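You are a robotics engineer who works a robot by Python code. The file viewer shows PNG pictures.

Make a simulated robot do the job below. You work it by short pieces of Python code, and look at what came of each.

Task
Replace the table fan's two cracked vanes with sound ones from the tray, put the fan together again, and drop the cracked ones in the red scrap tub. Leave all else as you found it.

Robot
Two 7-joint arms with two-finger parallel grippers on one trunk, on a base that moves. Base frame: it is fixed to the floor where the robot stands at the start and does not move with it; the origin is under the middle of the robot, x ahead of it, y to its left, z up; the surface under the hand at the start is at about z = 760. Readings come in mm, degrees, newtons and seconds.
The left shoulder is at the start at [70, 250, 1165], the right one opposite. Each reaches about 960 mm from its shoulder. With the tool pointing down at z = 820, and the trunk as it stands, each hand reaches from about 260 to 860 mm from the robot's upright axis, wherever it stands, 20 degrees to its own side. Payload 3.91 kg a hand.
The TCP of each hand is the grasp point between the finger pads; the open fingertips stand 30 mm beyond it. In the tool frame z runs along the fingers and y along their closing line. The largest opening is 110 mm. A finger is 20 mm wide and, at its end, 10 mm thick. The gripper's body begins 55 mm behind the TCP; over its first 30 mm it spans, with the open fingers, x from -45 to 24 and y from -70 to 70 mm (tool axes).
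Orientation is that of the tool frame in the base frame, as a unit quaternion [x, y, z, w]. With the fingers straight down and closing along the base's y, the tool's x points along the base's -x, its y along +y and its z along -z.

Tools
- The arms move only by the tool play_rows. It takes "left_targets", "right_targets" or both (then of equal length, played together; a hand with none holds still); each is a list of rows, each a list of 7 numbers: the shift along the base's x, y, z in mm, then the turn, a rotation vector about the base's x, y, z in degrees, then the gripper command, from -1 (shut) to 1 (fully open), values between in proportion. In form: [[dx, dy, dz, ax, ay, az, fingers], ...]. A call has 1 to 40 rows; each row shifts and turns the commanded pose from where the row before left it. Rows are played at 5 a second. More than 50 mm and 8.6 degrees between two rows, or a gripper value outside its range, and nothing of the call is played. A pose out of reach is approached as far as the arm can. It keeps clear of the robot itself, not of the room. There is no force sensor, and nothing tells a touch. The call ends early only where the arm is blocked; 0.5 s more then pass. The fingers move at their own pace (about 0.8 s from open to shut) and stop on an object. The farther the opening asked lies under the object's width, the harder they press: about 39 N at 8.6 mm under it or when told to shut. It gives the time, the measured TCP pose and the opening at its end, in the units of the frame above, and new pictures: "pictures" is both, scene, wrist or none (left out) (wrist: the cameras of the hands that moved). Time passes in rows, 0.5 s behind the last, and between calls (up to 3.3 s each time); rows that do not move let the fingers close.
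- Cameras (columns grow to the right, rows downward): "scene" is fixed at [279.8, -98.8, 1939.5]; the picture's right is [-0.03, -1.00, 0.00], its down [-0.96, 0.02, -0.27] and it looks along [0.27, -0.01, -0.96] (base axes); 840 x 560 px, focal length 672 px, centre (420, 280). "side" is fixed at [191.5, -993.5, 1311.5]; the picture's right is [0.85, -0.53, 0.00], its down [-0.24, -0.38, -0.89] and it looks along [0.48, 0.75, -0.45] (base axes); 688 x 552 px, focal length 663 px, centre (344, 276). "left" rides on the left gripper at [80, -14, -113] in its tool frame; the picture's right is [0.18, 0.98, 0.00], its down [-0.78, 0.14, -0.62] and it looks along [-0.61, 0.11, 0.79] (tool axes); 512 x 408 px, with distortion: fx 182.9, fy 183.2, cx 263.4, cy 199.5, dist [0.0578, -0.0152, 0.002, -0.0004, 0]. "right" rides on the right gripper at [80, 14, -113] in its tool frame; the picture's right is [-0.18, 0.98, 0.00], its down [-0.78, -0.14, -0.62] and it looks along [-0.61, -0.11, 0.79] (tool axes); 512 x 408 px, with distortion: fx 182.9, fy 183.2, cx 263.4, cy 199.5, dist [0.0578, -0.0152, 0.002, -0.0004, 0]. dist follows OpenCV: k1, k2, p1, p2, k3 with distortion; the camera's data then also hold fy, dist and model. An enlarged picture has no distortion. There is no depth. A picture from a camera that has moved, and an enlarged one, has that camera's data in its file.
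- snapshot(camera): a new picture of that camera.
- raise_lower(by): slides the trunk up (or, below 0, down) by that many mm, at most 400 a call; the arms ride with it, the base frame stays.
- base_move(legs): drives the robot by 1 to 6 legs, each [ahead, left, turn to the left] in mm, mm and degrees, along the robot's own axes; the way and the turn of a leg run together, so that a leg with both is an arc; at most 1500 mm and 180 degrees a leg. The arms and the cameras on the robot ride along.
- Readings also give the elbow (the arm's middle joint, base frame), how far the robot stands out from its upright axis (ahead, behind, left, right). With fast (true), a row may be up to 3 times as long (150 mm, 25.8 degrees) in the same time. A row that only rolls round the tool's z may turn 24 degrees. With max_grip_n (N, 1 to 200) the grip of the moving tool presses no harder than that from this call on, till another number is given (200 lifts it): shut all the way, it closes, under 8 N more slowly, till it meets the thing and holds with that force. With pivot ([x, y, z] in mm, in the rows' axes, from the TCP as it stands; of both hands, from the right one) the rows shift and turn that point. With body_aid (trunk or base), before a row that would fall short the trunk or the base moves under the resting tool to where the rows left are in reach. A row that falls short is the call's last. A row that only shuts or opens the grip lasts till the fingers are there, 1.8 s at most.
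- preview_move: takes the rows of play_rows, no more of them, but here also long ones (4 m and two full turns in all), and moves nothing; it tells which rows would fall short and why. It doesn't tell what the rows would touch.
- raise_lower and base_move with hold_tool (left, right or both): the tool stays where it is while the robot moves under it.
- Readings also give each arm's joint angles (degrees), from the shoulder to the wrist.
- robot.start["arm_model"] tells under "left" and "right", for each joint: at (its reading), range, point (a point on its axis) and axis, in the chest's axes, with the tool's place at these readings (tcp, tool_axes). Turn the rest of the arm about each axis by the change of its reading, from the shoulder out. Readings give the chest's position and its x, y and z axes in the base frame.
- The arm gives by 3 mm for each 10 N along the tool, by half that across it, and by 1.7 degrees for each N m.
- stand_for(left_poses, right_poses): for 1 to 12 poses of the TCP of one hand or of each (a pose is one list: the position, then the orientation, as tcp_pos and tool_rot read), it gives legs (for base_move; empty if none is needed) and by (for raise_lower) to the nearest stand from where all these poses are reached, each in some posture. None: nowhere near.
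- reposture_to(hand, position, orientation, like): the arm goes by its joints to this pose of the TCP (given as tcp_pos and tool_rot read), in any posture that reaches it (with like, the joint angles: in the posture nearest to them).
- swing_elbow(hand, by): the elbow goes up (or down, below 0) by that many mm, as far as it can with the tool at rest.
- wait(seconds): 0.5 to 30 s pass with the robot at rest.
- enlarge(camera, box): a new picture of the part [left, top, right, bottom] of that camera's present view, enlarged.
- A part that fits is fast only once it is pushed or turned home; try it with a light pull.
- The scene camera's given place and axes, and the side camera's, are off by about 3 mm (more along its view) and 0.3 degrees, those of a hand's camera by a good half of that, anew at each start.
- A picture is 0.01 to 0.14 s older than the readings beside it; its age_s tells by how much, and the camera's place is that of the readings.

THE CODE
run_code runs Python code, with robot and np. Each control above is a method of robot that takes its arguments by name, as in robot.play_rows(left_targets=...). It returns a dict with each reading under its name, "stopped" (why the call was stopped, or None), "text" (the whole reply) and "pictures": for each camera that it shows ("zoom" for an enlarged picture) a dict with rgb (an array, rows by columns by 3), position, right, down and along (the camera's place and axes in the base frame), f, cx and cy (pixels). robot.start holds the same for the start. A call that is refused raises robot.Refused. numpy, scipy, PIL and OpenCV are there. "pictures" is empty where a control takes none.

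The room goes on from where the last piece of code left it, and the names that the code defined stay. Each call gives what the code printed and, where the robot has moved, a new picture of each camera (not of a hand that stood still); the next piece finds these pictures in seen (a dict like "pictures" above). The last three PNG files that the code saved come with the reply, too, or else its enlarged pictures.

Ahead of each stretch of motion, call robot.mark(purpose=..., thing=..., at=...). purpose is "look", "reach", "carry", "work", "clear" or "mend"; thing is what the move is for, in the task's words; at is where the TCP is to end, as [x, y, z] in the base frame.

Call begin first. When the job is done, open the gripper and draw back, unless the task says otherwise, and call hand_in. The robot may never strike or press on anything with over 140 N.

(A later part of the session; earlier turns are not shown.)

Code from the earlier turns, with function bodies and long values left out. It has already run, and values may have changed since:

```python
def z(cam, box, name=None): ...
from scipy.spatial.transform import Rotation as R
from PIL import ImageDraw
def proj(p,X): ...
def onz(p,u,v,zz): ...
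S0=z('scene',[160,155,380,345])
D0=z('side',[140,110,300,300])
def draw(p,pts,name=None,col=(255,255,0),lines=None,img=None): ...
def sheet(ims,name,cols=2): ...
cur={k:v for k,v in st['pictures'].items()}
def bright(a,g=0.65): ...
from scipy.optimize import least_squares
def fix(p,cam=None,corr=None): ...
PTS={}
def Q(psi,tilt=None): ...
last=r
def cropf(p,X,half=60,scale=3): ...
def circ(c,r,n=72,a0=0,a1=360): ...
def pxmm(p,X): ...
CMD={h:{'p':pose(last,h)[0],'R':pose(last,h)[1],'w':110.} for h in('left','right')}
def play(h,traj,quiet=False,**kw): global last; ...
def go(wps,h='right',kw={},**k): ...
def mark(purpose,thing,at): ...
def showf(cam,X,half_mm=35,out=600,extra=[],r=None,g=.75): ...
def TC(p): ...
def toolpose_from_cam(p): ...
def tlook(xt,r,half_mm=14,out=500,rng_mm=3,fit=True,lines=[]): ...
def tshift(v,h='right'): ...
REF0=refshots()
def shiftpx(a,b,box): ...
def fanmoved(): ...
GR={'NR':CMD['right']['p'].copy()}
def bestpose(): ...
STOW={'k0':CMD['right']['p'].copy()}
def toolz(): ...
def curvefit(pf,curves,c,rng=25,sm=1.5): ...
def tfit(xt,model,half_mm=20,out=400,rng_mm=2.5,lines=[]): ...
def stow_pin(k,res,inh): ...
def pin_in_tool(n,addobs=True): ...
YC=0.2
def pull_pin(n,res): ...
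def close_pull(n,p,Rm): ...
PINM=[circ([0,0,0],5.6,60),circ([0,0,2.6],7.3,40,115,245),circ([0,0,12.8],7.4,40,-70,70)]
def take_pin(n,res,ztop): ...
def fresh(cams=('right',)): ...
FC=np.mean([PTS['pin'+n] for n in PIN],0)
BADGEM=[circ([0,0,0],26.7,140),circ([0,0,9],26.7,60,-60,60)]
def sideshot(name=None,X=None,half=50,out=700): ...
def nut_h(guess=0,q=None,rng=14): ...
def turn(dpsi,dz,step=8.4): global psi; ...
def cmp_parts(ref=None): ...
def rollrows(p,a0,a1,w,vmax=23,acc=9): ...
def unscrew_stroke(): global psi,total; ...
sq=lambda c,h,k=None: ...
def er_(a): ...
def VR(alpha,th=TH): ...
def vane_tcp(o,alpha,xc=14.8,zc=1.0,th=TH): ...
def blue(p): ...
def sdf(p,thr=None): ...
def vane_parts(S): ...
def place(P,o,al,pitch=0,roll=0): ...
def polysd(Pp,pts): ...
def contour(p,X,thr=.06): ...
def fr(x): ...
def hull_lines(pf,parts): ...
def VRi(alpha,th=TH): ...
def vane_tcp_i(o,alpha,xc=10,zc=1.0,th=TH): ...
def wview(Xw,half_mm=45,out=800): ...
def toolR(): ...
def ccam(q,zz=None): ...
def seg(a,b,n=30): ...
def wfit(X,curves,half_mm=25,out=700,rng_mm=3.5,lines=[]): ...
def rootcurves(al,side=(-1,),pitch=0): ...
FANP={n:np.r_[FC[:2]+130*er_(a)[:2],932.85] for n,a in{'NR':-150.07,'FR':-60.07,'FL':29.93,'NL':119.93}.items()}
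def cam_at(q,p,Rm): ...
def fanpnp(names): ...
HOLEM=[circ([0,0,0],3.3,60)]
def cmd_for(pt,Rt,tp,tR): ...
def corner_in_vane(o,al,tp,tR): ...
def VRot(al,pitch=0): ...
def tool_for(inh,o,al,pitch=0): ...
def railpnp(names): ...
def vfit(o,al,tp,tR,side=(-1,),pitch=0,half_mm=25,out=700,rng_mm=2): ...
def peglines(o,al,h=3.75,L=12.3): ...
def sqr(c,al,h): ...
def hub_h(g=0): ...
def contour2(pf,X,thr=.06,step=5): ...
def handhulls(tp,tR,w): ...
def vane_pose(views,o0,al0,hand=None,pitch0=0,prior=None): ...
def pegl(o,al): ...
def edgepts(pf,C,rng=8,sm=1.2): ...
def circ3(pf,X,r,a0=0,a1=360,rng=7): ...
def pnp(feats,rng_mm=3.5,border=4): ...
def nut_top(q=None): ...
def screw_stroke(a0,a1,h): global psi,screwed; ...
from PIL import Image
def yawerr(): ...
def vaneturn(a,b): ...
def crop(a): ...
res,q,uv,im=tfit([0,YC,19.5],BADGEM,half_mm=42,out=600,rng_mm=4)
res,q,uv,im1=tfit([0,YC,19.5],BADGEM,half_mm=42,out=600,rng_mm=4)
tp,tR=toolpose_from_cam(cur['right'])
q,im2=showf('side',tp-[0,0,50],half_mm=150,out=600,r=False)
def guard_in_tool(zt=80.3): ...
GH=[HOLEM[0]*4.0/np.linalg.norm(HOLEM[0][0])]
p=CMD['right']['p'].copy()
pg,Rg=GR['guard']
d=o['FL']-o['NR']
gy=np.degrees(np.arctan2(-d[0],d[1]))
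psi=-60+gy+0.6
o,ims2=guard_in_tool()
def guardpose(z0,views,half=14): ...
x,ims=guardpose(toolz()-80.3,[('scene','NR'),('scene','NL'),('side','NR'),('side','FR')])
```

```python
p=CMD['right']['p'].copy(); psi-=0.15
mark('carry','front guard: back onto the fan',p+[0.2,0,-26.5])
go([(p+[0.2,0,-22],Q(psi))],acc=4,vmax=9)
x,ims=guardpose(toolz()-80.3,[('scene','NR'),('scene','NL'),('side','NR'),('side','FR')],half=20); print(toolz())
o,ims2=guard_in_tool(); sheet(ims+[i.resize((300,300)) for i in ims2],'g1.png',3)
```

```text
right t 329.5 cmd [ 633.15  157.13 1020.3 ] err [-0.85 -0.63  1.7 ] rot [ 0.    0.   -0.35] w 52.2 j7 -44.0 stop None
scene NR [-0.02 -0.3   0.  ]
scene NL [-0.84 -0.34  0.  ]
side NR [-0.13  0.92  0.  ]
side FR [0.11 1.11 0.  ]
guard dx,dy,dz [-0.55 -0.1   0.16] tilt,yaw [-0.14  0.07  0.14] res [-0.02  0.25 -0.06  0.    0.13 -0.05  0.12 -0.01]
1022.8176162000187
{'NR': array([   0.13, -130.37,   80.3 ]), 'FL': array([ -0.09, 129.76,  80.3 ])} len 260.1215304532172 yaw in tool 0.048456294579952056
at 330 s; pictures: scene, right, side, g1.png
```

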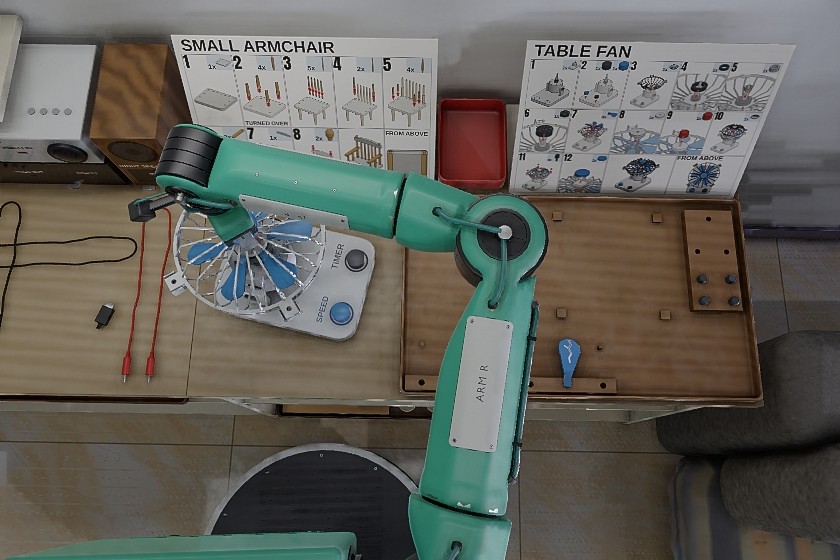

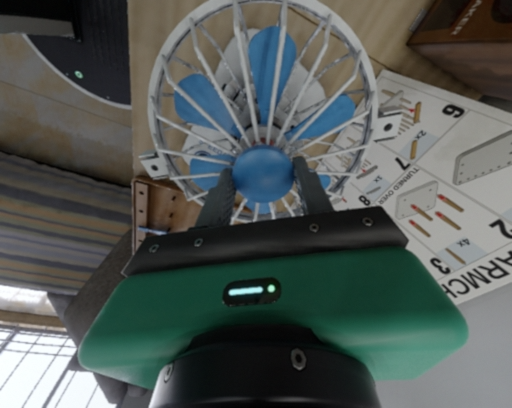

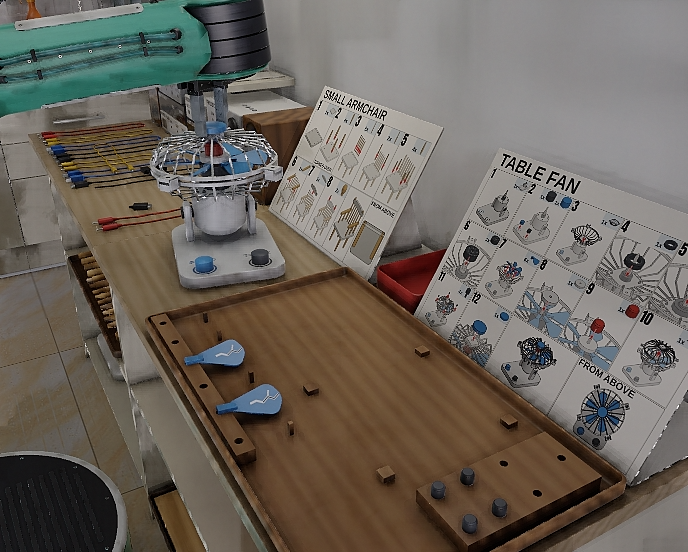

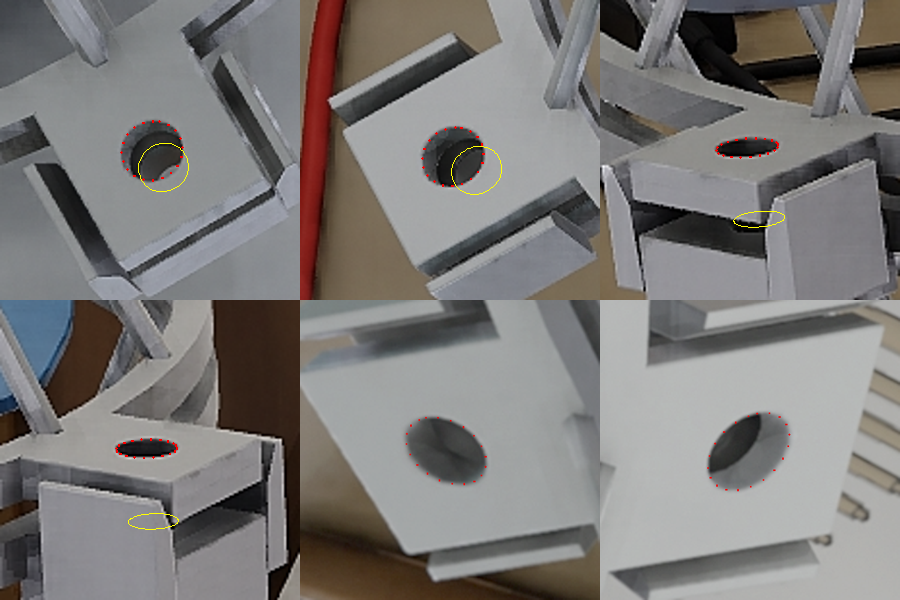

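```python
p=CMD['right']['p'].copy(); psi-=0.1; pt=p+[0.55,0.1,0]
mark('work','front guard: press it onto its seat',pt-[0,0,6.5])
play('right',[(pt-[0,0,1.5],Q(psi),0),(pt-[0,0,3.8],Q(psi),0),(pt-[0,0,5.5],Q(psi),0),(pt-[0,0,6.5],Q(psi),0)])
x,ims=guardpose(938.9,[('scene','NR'),('scene','NL'),('side','NR'),('side','FR')],half=20); print(toolz())
o,ims2=guard_in_tool(); sheet(ims+[i.resize((300,300)) for i in ims2],'g1.png',3); fanmoved()
```

```text
right t 330.6 cmd [ 633.7   157.23 1013.8 ] err [-1.    0.97  4.4 ] rot [ 0.1  -0.06 -0.41] w 52.2 j7 -44.0 stop None
scene NR [-0.07 -0.28  0.  ]
scene NL [-0.58 -0.45  0.  ]
side NR [-0.94 -2.38  0.  ]
side FR [-1.   -1.65  0.  ]
guard dx,dy,dz [-0.18  0.01 -0.79] tilt,yaw [-0.08 -0.01  0.06] res [-0.03  0.21 -0.03  0.01  0.13 -0.06  0.08  0.  ]
1018.1075402527767
{'NR': array([   0.1, -130.4,   80.3]), 'FL': array([ -0.08, 129.72,  80.3 ])} len 260.1246907897182 yaw in tool 0.0405885086764371
fan base shift mm: [(array([-0.06,  0.02]), 0.99), (array([-0.08,  0.02]), 0.99), (array([-0.15,  0.05]), 0.97)]
at 331 s; pictures: scene, right, side, g1.png
```

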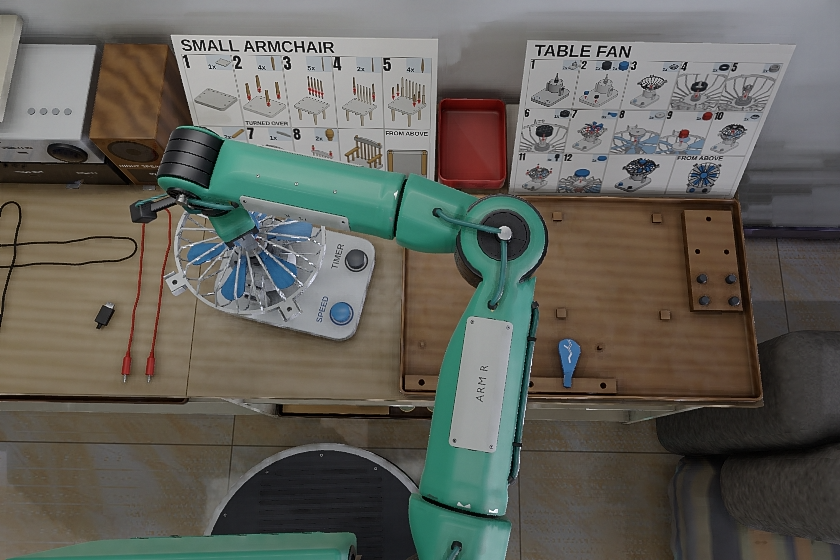

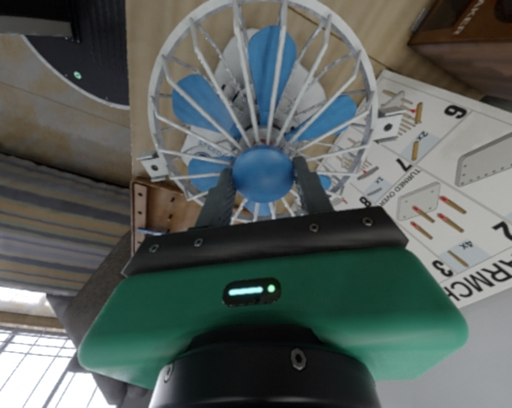

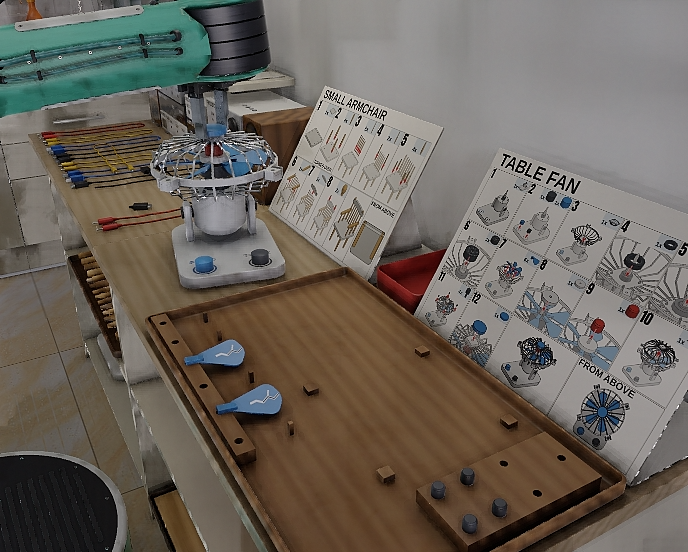

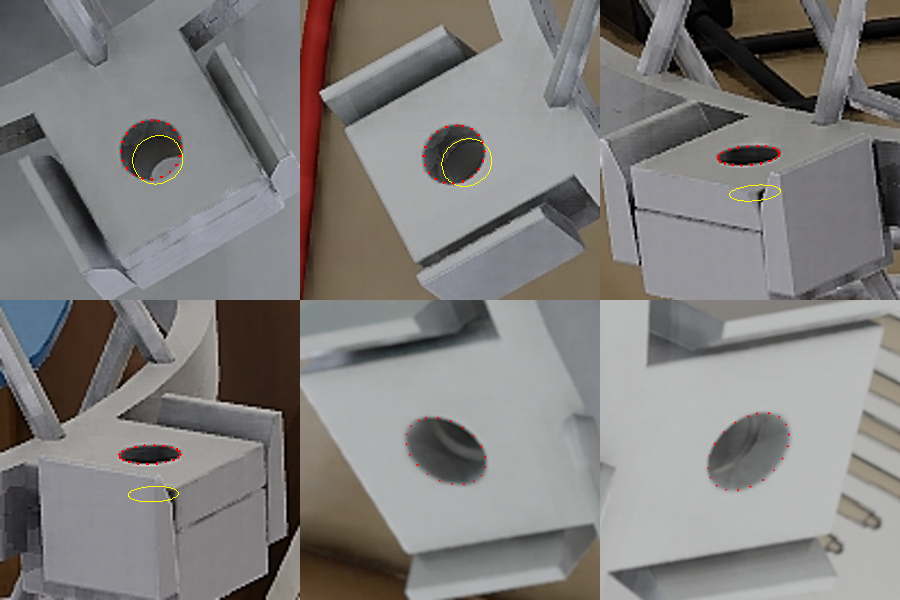

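```python
for i in range(4):
    k=f'k{i}'; PTS['p'+k]=np.r_[PTS[k][:2],795.4]; print(k,PTS[k],STOW[k][0])
p=CMD['right']['p'].copy()
mark('clear','front guard',p+[0,0,45])
play('right',[(p+[0,0,1.5],Q(psi),66)]*3,quiet=True)
pk,Rk=STOW['k0']; ph=np.r_[PTS['k0'][:2]+[1.3,-0.3],795.4+52-2]
mark('reach','guard pin 1',ph)
go([(p+[0,0,52],Q(psi),66),([610,-80,1050],Q(-70),45),([ph[0],ph[1]+20,ph[2]+90],Q(-89),27),(ph,Q(-89.5),27)],vend=10,blend=50); psi=-89.5
res,im=pin_in_tool('pk0',addobs=False); im.save('p1.png')
qf=z('scene',[150,160,390,340],'s1.png')
```

```text
k0 [ 552.44 -607.26  782.39] 553.6871303271969
k1 [ 592.41 -608.93  782.43] 593.1238929415535
k2 [ 550.28 -659.09  782.35] 551.0393023996588
k3 [ 590.12 -660.78  782.38] 590.1368299267187
Traceback (most recent call last):
  File "code118", line 6, in <module>
    pk,Rk=STOW['k0']; ph=np.r_[PTS['k0'][:2]+[1.3,-0.3],795.4+52-2]
    ^^^^^
ValueError: too many values to unpack (expected 2)
at 331 s; pictures: scene, right, side
```

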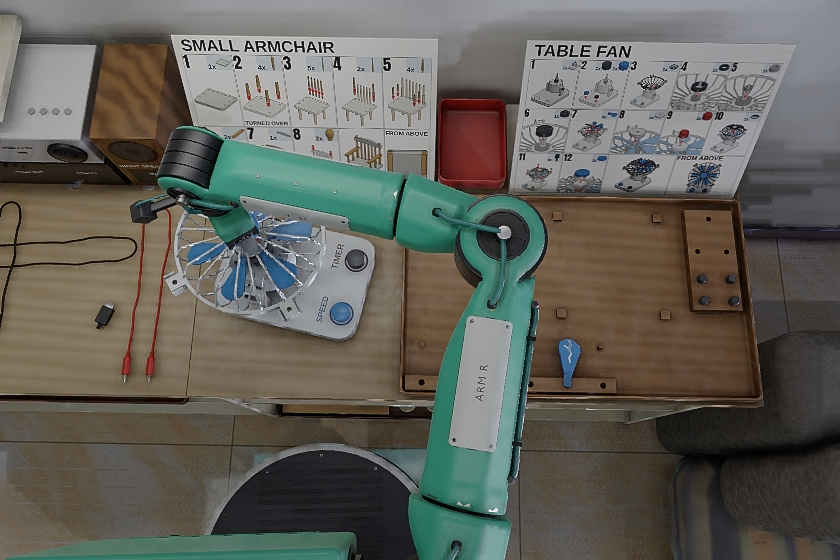

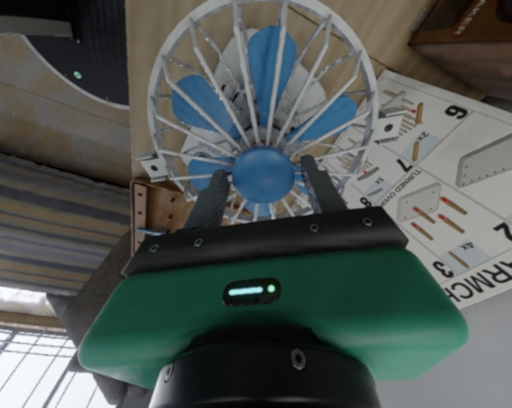

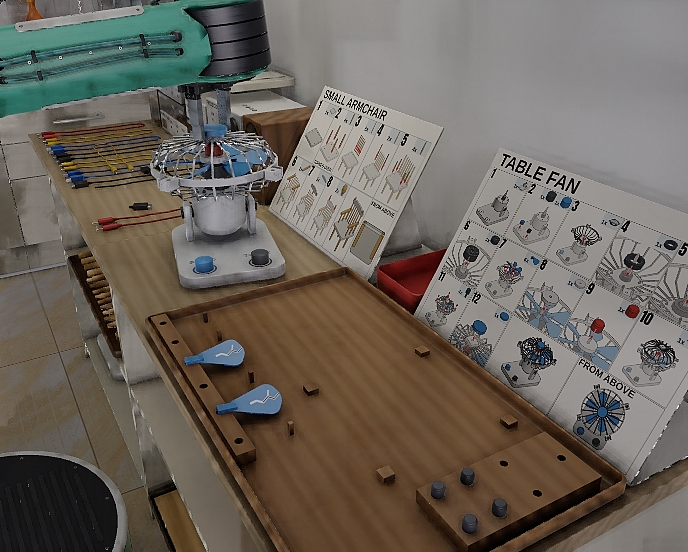

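```python
print({k:STOW[k] for k in ['k0','k1','k2','k3']}); print({k:GR[k] for k in ['NR','FR','NL','FL']})
x,ims=guardpose(938.9,[('scene','NR'),('scene','NL'),('side','NR'),('side','FR')],half=20)
ph=np.r_[STOW['k0'][:2],795.4+52-2]
mark('reach','guard pin 1',ph)
go([(p+[0,0,52],Q(psi),66),([610,-80,1050],Q(-70),45),([ph[0],ph[1]+20,ph[2]+90],Q(-89),27),(ph,Q(-89.5),27)],vend=10,blend=50); psi=-89.5
res,im=pin_in_tool('pk0',addobs=False); im.save('p1.png')
qf=z('scene',[150,160,390,340],'s1.png')
```

```text
{'k0': array([ 553.69, -607.55,  815.61]), 'k1': array([ 593.12, -609.23,  815.8 ]), 'k2': array([ 551.04, -659.61,  815.88]), 'k3': array([ 590.14, -658.  ,  815.46])}
{'NR': array([521.59,  93.14, 973.14]), 'FR': array([697.71,  44.65, 971.04]), 'NL': array([568.16, 269.79, 971.33]), 'FL': array([745.52, 220.75, 971.41])}
scene NR [-0.1  -0.25  0.  ]
scene NL [-0.58 -0.43  0.  ]
side NR [-0.99 -2.44  0.  ]
side FR [-1.02 -1.63  0.  ]
guard dx,dy,dz [-0.2   0.03 -0.8 ] tilt,yaw [-0.07 -0.03  0.05] res [-0.03  0.21 -0.03  0.01  0.14 -0.06  0.08  0.  ]
right t 337.3 cmd [ 553.69 -607.55  845.4 ] err [-0.69  0.05  3.1 ] rot [ 0.08 -0.08 -0.34] w 26.8 j7 -103.4 stop None
pk0 predicted [-0.26  0.75 53.27] seen [ 0.76 -0.43 53.27] off [-1.98  0.54  3.27]
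at 337 s; pictures: scene, right, side, p1.png, s1.png
```

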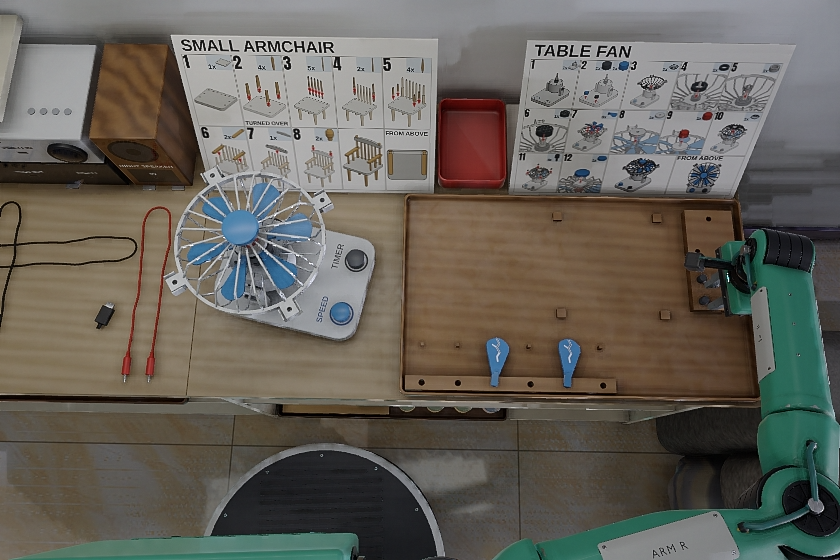

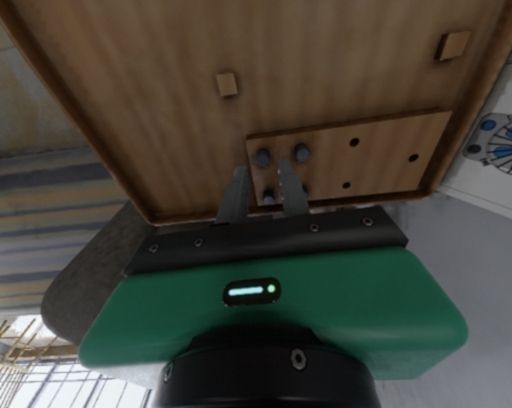

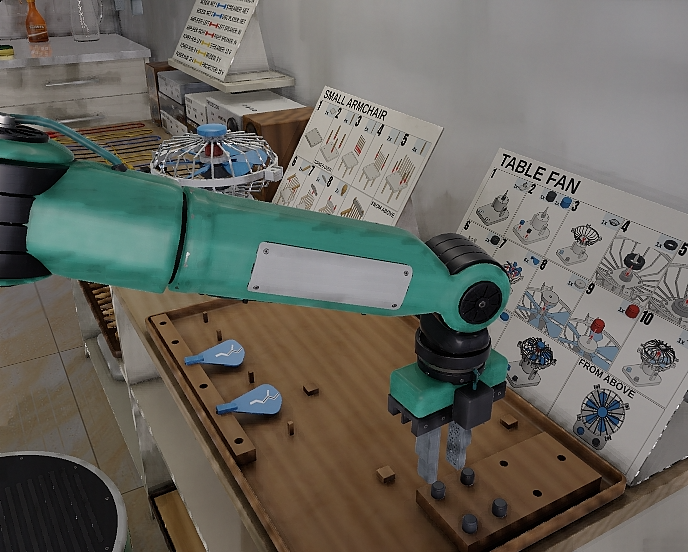

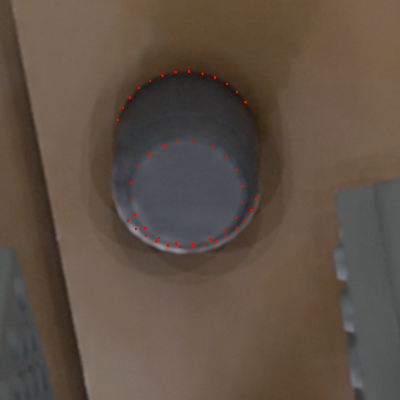

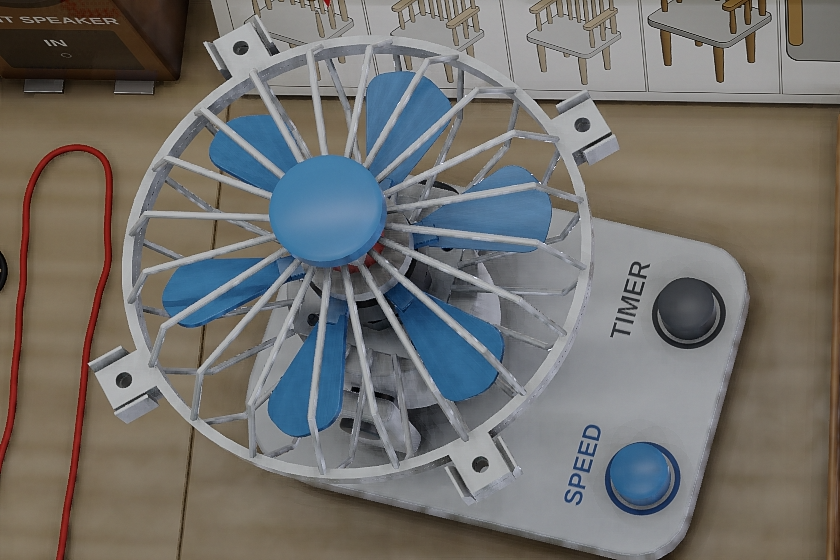

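```python
def box_of(q,cam):
    c=cur[cam]; s=q['f']/c['f']; H,W=q['rgb'].shape[:2]
    l=c['cx']-q['cx']/s; t=c['cy']-q['cy']/s
    return [round(l),round(t),round(l+W/s),round(t+H/s)]
print(box_of(S0,'scene'),box_of(D0,'side'))
S1=z('scene',box_of(S0,'scene')); D1=z('side',box_of(D0,'side'))
Image.fromarray(np.hstack([D0['rgb'],D1['rgb']])).save('d01.png')
Image.fromarray(np.hstack([S0['rgb'],S1['rgb']])).save('s01.png')
def pick_pin(n,res):
    mark('reach','guard pin',np.r_[CMD['right']['p'][:2],815.5])
    p,Rm,im=take_pin(n,res,795.4)
    play('right',[(p,Rm,22),(p,Rm,0),(p,Rm,0),(p,Rm,0)])
    assert 12<last['right_grip_width']<15
    return p,Rm,im
def pin_held():
    # the pin's top in the tool frame, its depth from the side camera where it is seen
    xt,q,uv,im=tfit([0,YC,21.5],PINM); return xt,im
p,Rm,im=pick_pin('pk0',res)
xt,im2=pin_held(); print(xt,toolz()-795.4)
tp,tR=toolpose_from_cam(cur['right'])
q,im3=showf('side',tp-[0,0,25],half_mm=25,out=400,r=False)
sheet([im,im2,im3],'p1.png',3)
```

```text
[128, 155, 413, 345] [102, 110, 338, 300]
right t 338.4 cmd [ 553.06 -606.76  813.51] err [-0.36 -0.94  2.09] rot [ 0.16  0.   -0.34] w 26.8 j7 -104.0 stop None
before closing [-1.05 -0.97 21.5 ] dz 20.40182427651655
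right t 339.5 cmd [ 552.01 -607.5   814.01] err [-0.01  0.1   1.79] rot [ 0.16 -0.49 -0.34] w 13.2 j7 -104.1 stop None
[-0.45  0.13 21.5 ] 20.82992278306108
at 340 s; pictures: scene, right, side, d01.png, s01.png, p1.png
```

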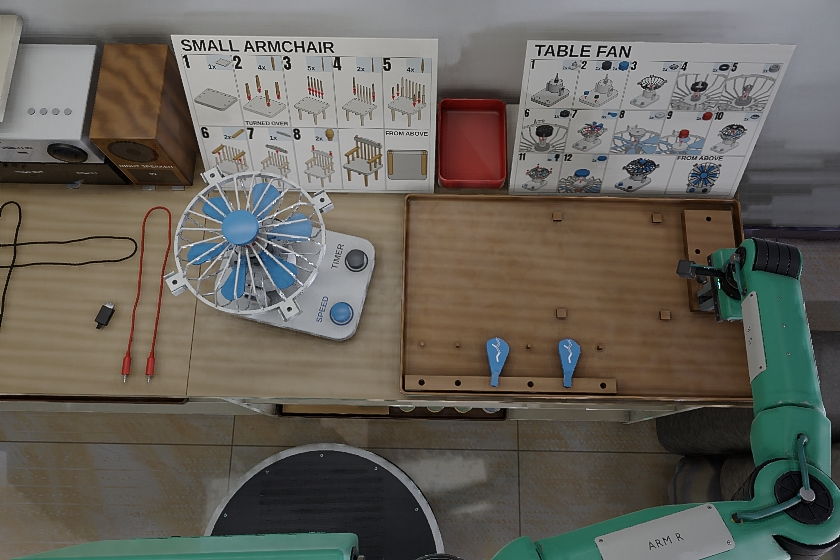

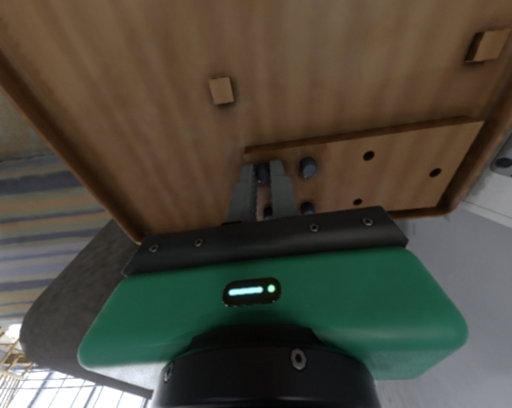

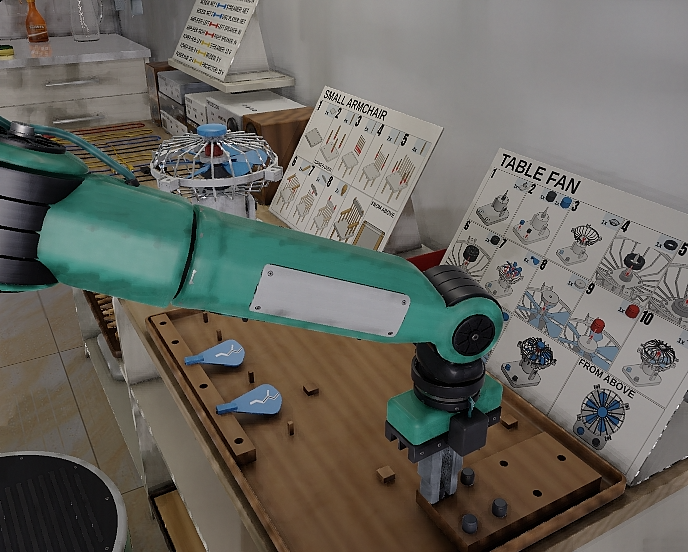

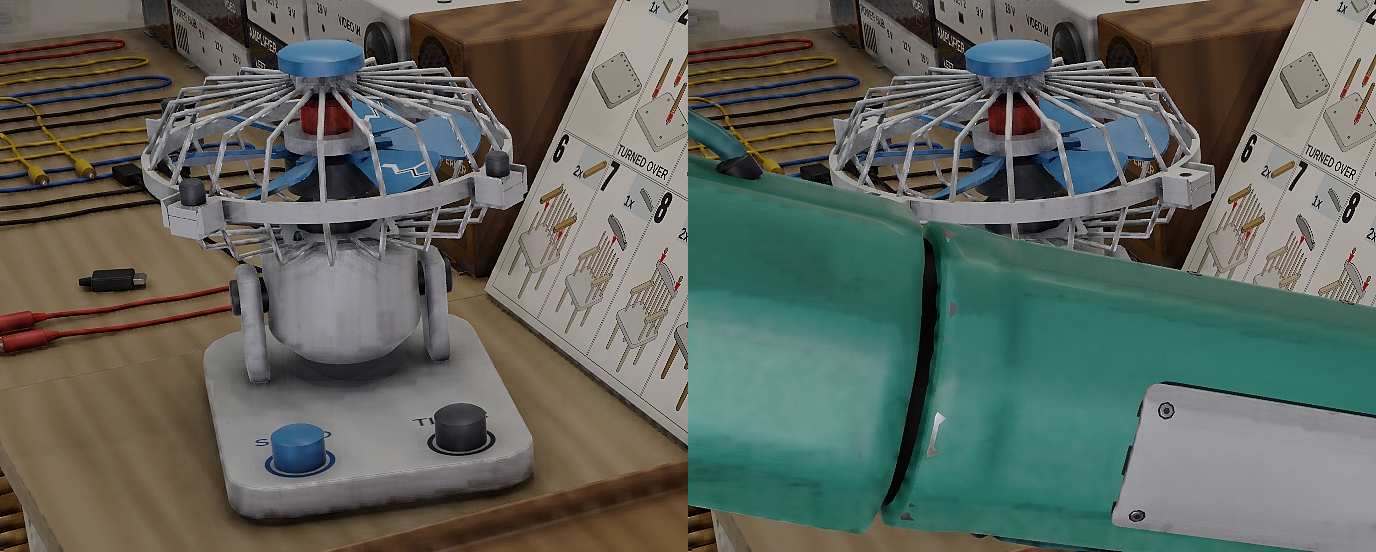

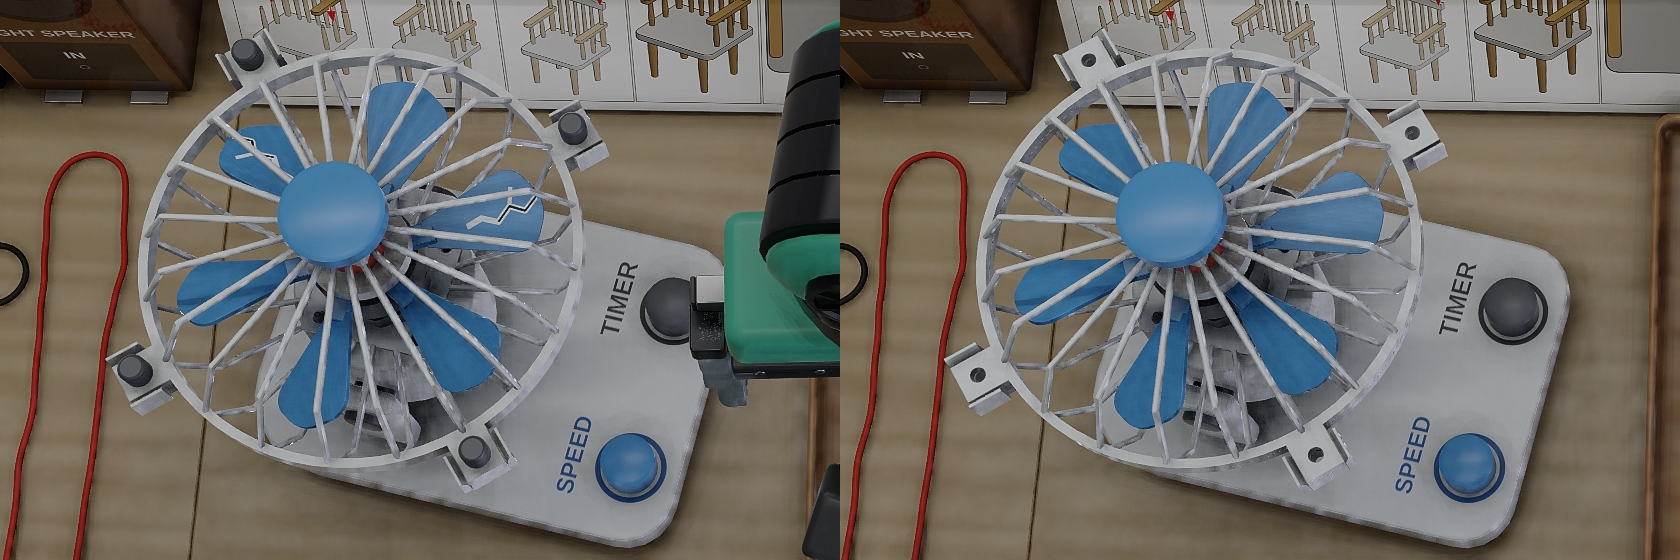

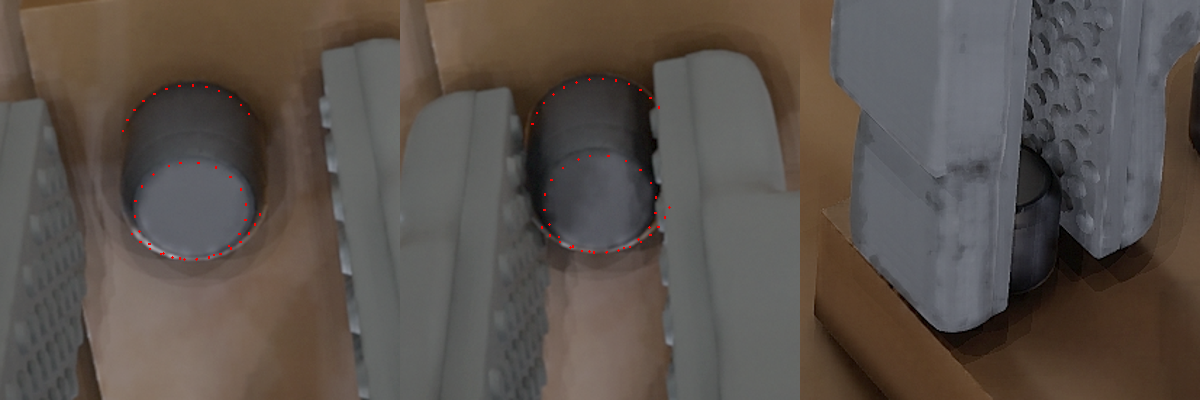

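```python
ZT=938.3
for n in ['NR','FR','NL','FL']: PTS['h'+n]=np.r_[FANP[n][:2],ZT]
PSIN={'NR':30,'FR':-60,'NL':-60,'FL':30}
p=CMD['right']['p'].copy(); n='NR'; dtop=toolz()-795.4
ph=np.r_[FANP[n][:2]+[1.8,-0.3],ZT+66-2]
mark('carry','guard pin: into the near right tab',ph-[0,0,33])
go([(p+[0,0,50],Q(psi)),([520,-200,1010],Q(-15)),(ph+[0,-25,14],Q(28)),(ph,Q(30.5))],acc=12,vend=8,blend=30); psi=30.5
def shank_model(L):
    a=circ([0,0,0],3.0,n=40,a0=-95,a1=75)
    return [a]
def aim(n,dtop):
    dz=toolz()-ZT
    tp,tR=toolpose_from_cam(cur['right']); xt=tR.inv().apply(PTS['h'+n]-tp); xt[2]=dz
    h,q,uv,im1=tfit(xt,GH,half_mm=14,out=450,rng_mm=3)
    t,q,uv,im2=tfit([0,YC,dtop],PINM,half_mm=14,out=450)
    _,q,_,im3=tlook([0,YC,dtop+22],1,half_mm=14,out=450,fit=False,lines=[circ([t[0],t[1],dtop+29.5],3.0),circ([t[0],t[1],dtop+13],7.5)])
    print('hole',h,'pred',xt,'pin',t,'dz',dz,'rot',np.degrees((toolR()*Q(PSIN[n]).inv()).as_rotvec()))
    return h,t,[im1,im2,im3]
h,t,ims=aim(n,dtop)
q,im4=showf('side',PTS['h'+n]+[0,0,20],half_mm=35,out=450,r=False)
sheet(ims+[im4],'p1.png',4)
```

```text
right t 345.0 cmd [ 520.32   92.62 1002.3 ] err [-0.52 -0.42  1.3 ] rot [ 0.24  0.42 -0.12] w 13.2 j7 -120.5 stop None
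hole [ 0.53 -0.62 65.56] pred [ 0.32  0.05 65.56] pin [ 0.42  0.02 20.83] dz 65.56170564118383 rot [0.23 0.35 0.31]
at 345 s; pictures: scene, right, side, p1.png
```

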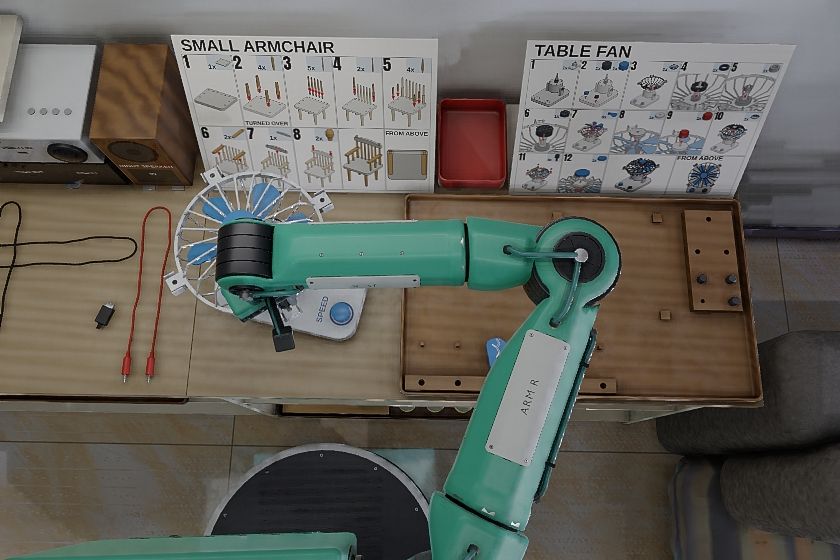

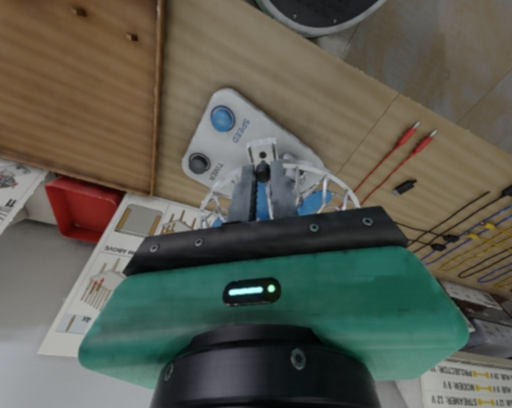

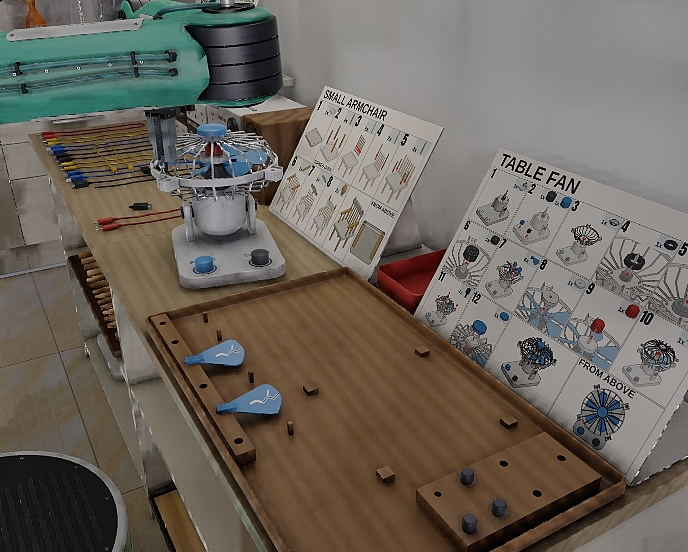

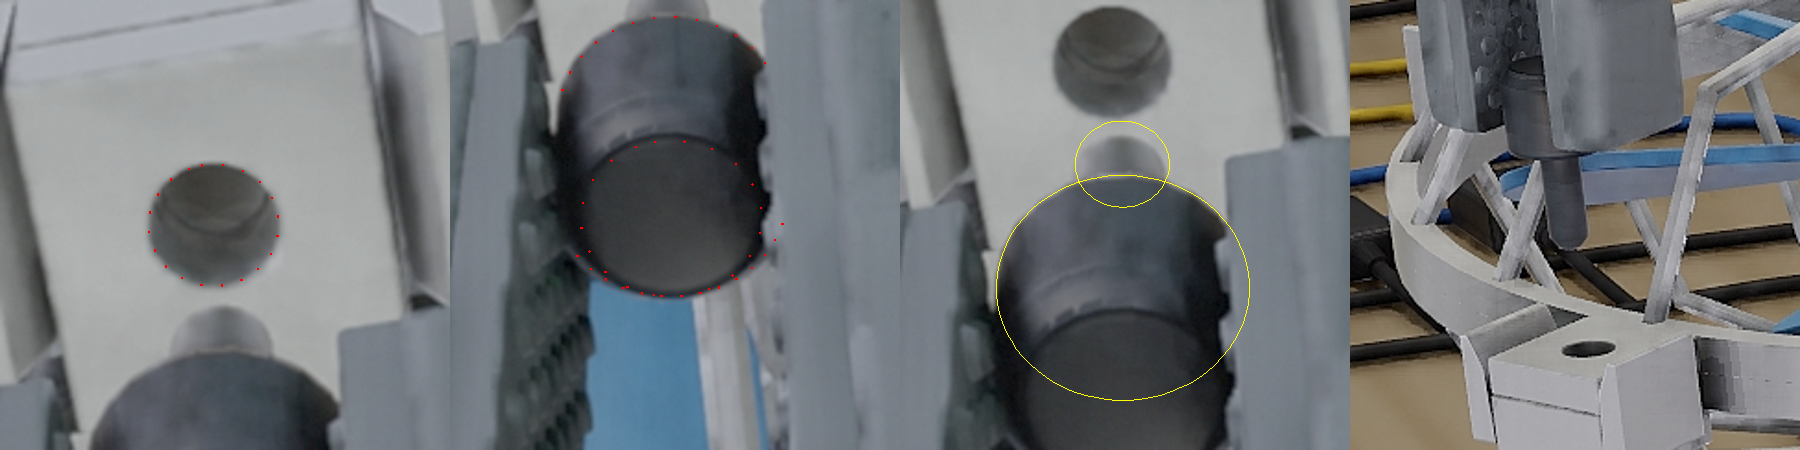

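```python
def enter(n,h,t,dtop,depth=1.0):
    d=toolz()-ZT-(dtop+29.5)+depth
    pA=tshift([h[0]-t[0],h[1]-t[1],0])
    go([(pA-[0,0,d*.55],),(pA-[0,0,d],)],acc=4,blend=2)
    dz=toolz()-ZT
    hm=[circ([0,0,0],4.0,n=50,a0=-110,a1=90)]
    h2,q,uv,im1=tfit([t[0],t[1],dz],hm,half_mm=12,out=450,rng_mm=2)
    print('hole',h2,'pin',t,'dz',dz,'tip in',dtop+29.5-dz)
    return h2,im1
h2,im1=enter(n,h,t,dtop)
q,im4=showf('side',PTS['h'+n]+[0,0,10],half_mm=25,out=450,r=False)
sheet([im1,im4],'p1.png',2)
```

```text
right t 346.1 cmd [520.55  92.01 986.07] err [-0.25 -1.11  2.53] rot [ 0.24  0.42 -0.12] w 13.2 j7 -120.6 stop None
hole [-0.35  0.69 50.78] pin [ 0.42  0.02 20.83] dz 50.778634553709026 tip in -0.44871177064794665
at 346 s; pictures: scene, right, side, p1.png
```

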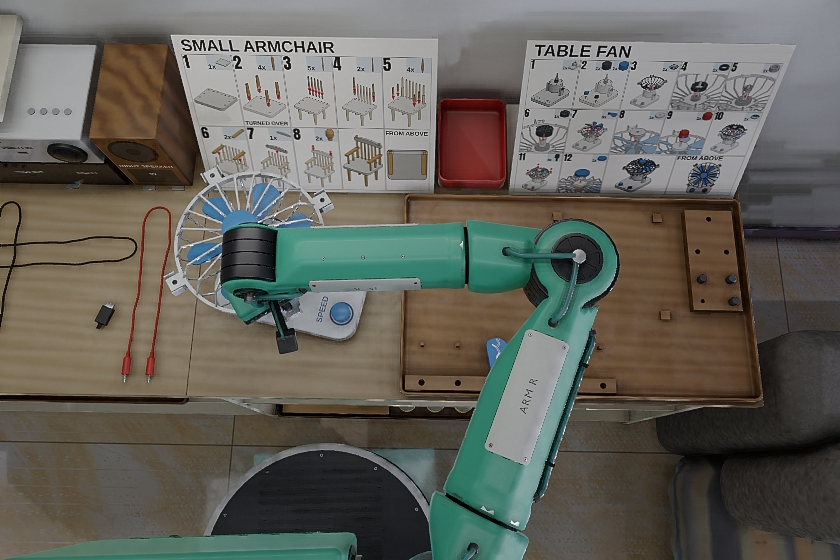

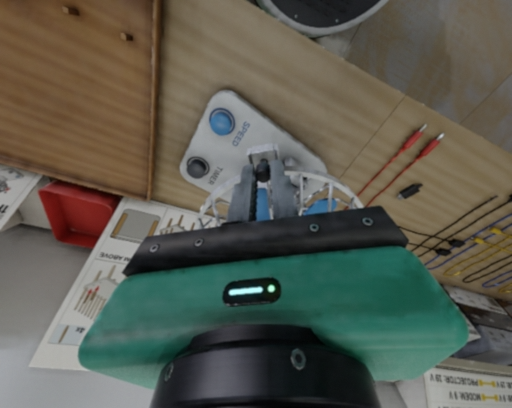

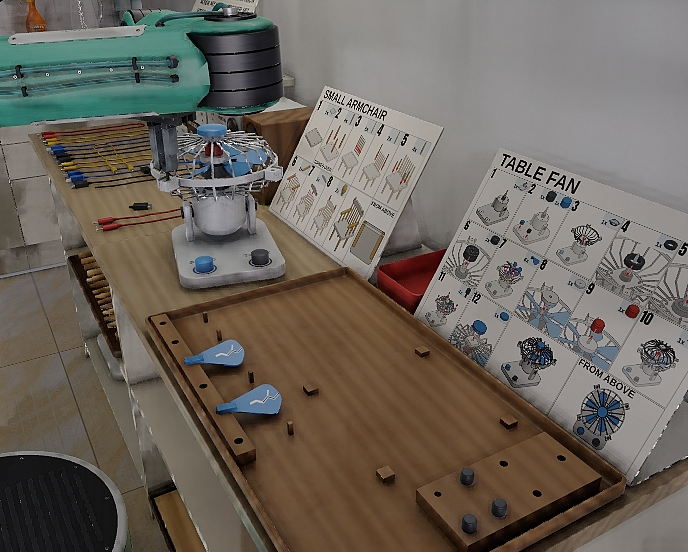

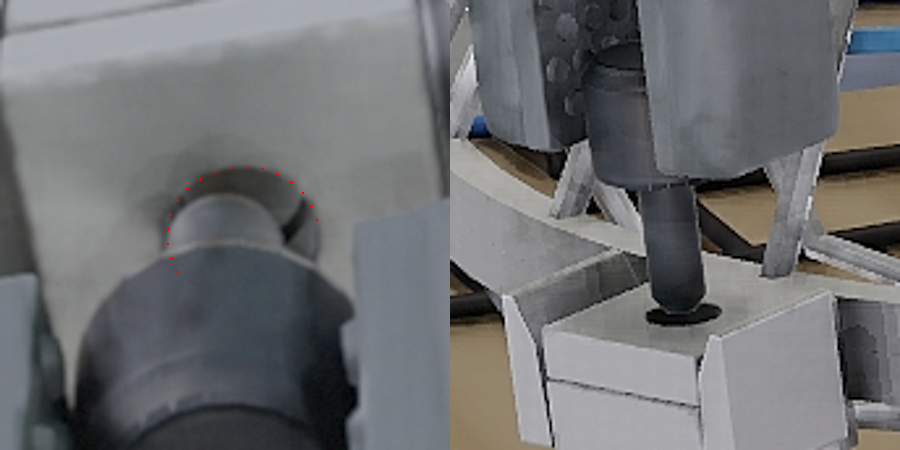

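```python
def press(n,h2,t,dtop,over=3.5,g=0.9):
    d=toolz()-ZT-(dtop+13)
    pA=tshift([g*(h2[0]-t[0]),g*(h2[1]-t[1]),0]); Rm=CMD['right']['R']
    mark('work','guard pin: press it home',pA-[0,0,d+over])
    s=np.array([1,3.5,7,10.5,14,d,d+over*.6,d+over])
    play('right',[(pA-[0,0,k],Rm,0) for k in s])
    print('tool above tab',toolz()-ZT,'expected at seat',dtop+13); fanmoved()
    return pA-[0,0,d]
def pinviews(n,dtop,half=22):
    t,q,uv,im2=tfit([0,YC,dtop],PINM,half_mm=16,out=450)
    q,im4=showf('side',PTS['h'+n]+[0,0,6],half_mm=half,out=450,r=False)
    return t,q,[im2,im4]
pseat=press(n,h2,t,dtop)
t2,qa,ims=pinviews(n,dtop); print(t2); sheet(ims,'p1.png',2)
```

```text
right t 348.0 cmd [520.85  92.89 965.62] err [-0.95  0.61  5.98] rot [ 0.27  0.31 -0.12] w 13.2 j7 -120.5 stop None
tool above tab 33.518854524699464 expected at seat 33.82992278306108
fan base shift mm: [(array([-0.06,  0.03]), 0.99), (array([-0.08,  0.02]), 1.0), (array([-0.15,  0.05]), 0.97)]
[ 0.41  0.03 20.83]
at 348 s; pictures: scene, right, side, p1.png
```

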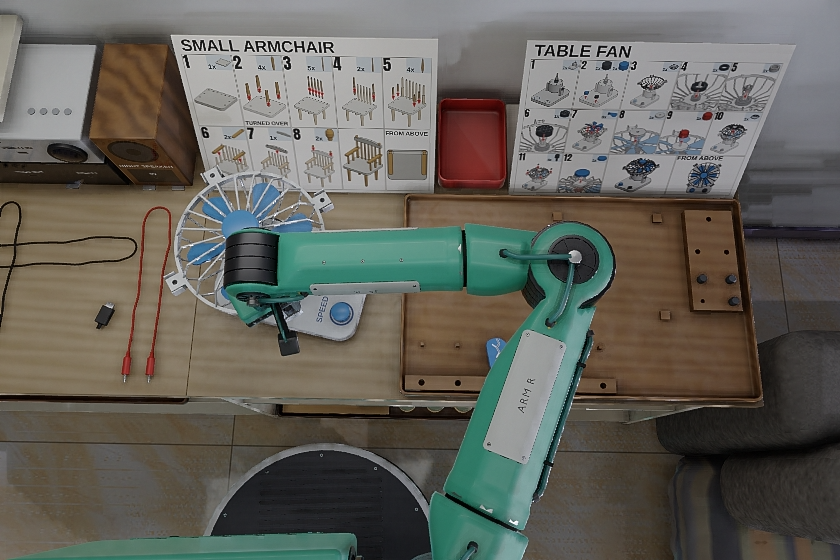

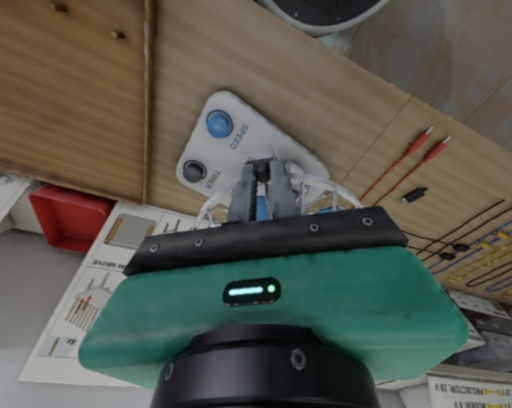

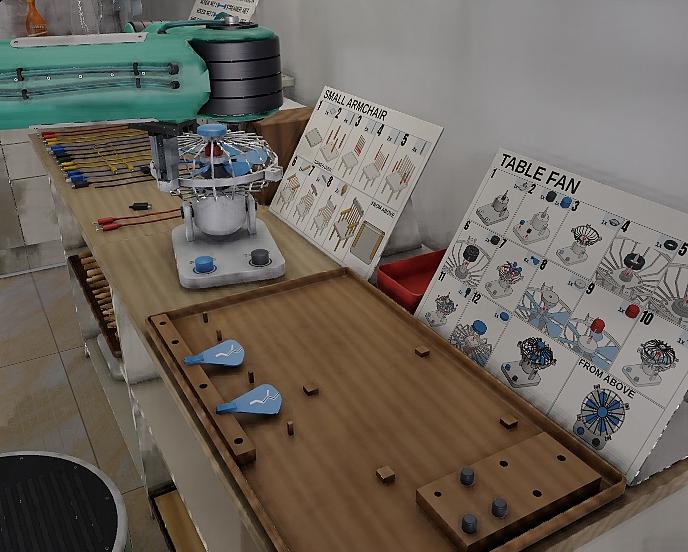

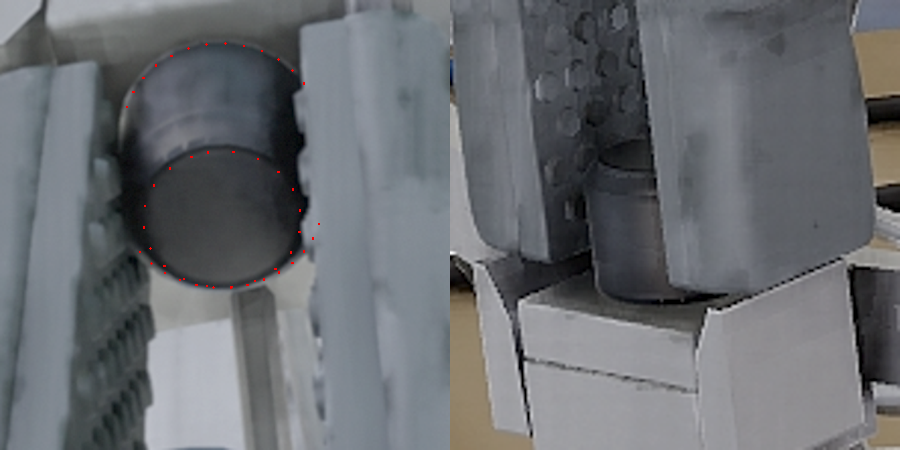

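```python
print(box_of(REF0['top'],'side'))
bx=box_of(REF0['top'],'side'); T1=z('side',bx)
def cropX(q,X,half_mm,out=450):
    k=pxmm(q,X); half=int(half_mm*k); c=cropf(q,X,half,out/2/half); return Image.fromarray(bright(c['rgb'],.75))
D0['cam']='side'; S0['cam']='scene'; REF0['top']['cam']='side'; T1['cam']='side'
D1=z('side',box_of(D0,'side')); D1['cam']='side'
X=PTS['hNR']+[0,0,6]
sheet([cropX(REF0['top'],X,20),cropX(T1,X,20),cropX(D0,X,20),cropX(D1,X,20)],'c1.png',4)
```

```text
[150, 115, 290, 227]
at 348 s; pictures: c1.png
```

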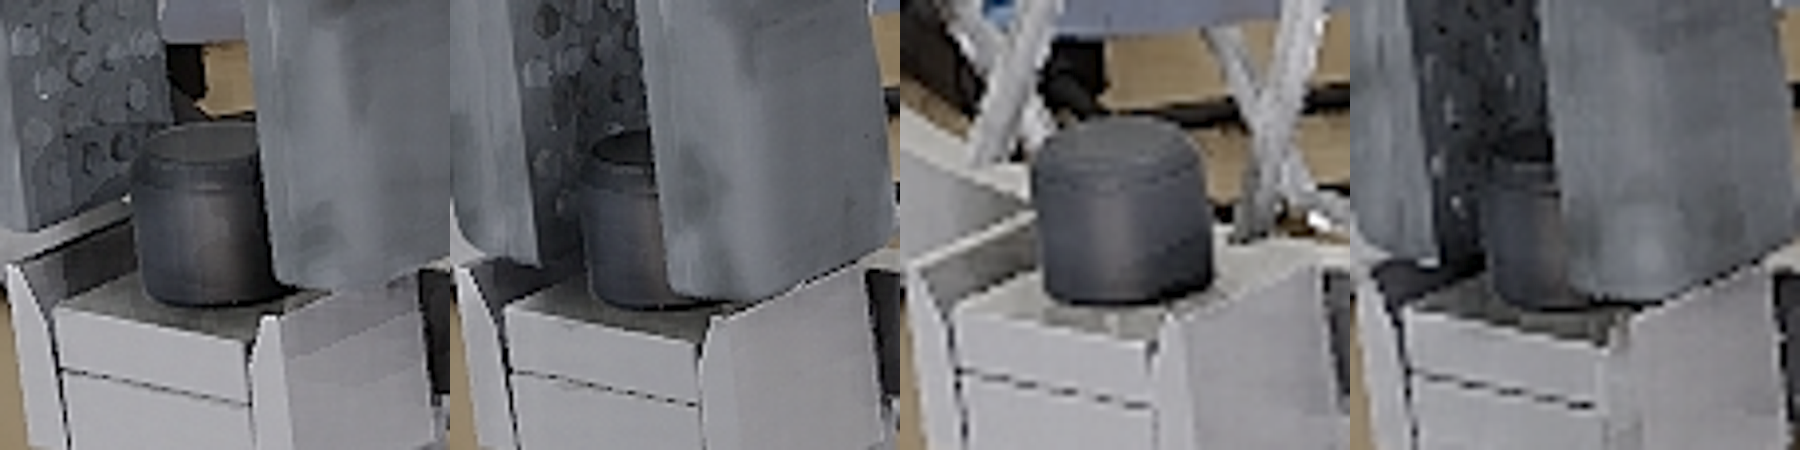

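```python
def lightpull(n,pseat,dtop,up=0.7):
    z0=toolz(); qa,_=showf('side',PTS['h'+n]+[0,0,6],half_mm=22,out=450,r=False); wa=z('right',[220,130,306,198])
    mark('work','guard pin: light pull to check it holds',pseat+[0,0,up]); Rm=CMD['right']['R']
    play('right',[(pseat-[0,0,1],Rm,0),(pseat+[0,0,up],Rm,0)])
    qb,im=showf('side',PTS['h'+n]+[0,0,6],half_mm=22,out=450,r=False); wb=z('right',[220,130,306,198])
    print('tool rose',toolz()-z0)
    return qa,qb,wa,wb
qa,qb,wa,wb=lightpull(n,pseat,dtop)
k=pxmm(qa,PTS['hNR'])
for nm,bx in {'pin':(135,135,195,305),'tab':(60,320,240,420),'finger':(215,100,420,240)}.items():
    s_,c=shiftpx(qa,qb,bx); print(nm,(s_/k*[1,-1]).round(2),c)
sheet([Image.fromarray(a['rgb']) for a in (qa,qb)],'c1.png',2); sheet([Image.fromarray(bright(a['rgb'])) for a in (wa,wb)],'c2.png',2)
```

```text
right t 348.6 cmd [520.85  92.89 969.82] err [-0.95  0.61  1.78] rot [ 0.27  0.31 -0.12] w 13.2 j7 -120.4 stop None
tool rose -0.01692407802784146
pin [ 0.01 -0.16] 0.95
tab [-0.01 -0.02] 0.9
finger [0.01 0.02] 0.99
at 349 s; pictures: scene, side, c1.png, c2.png
```

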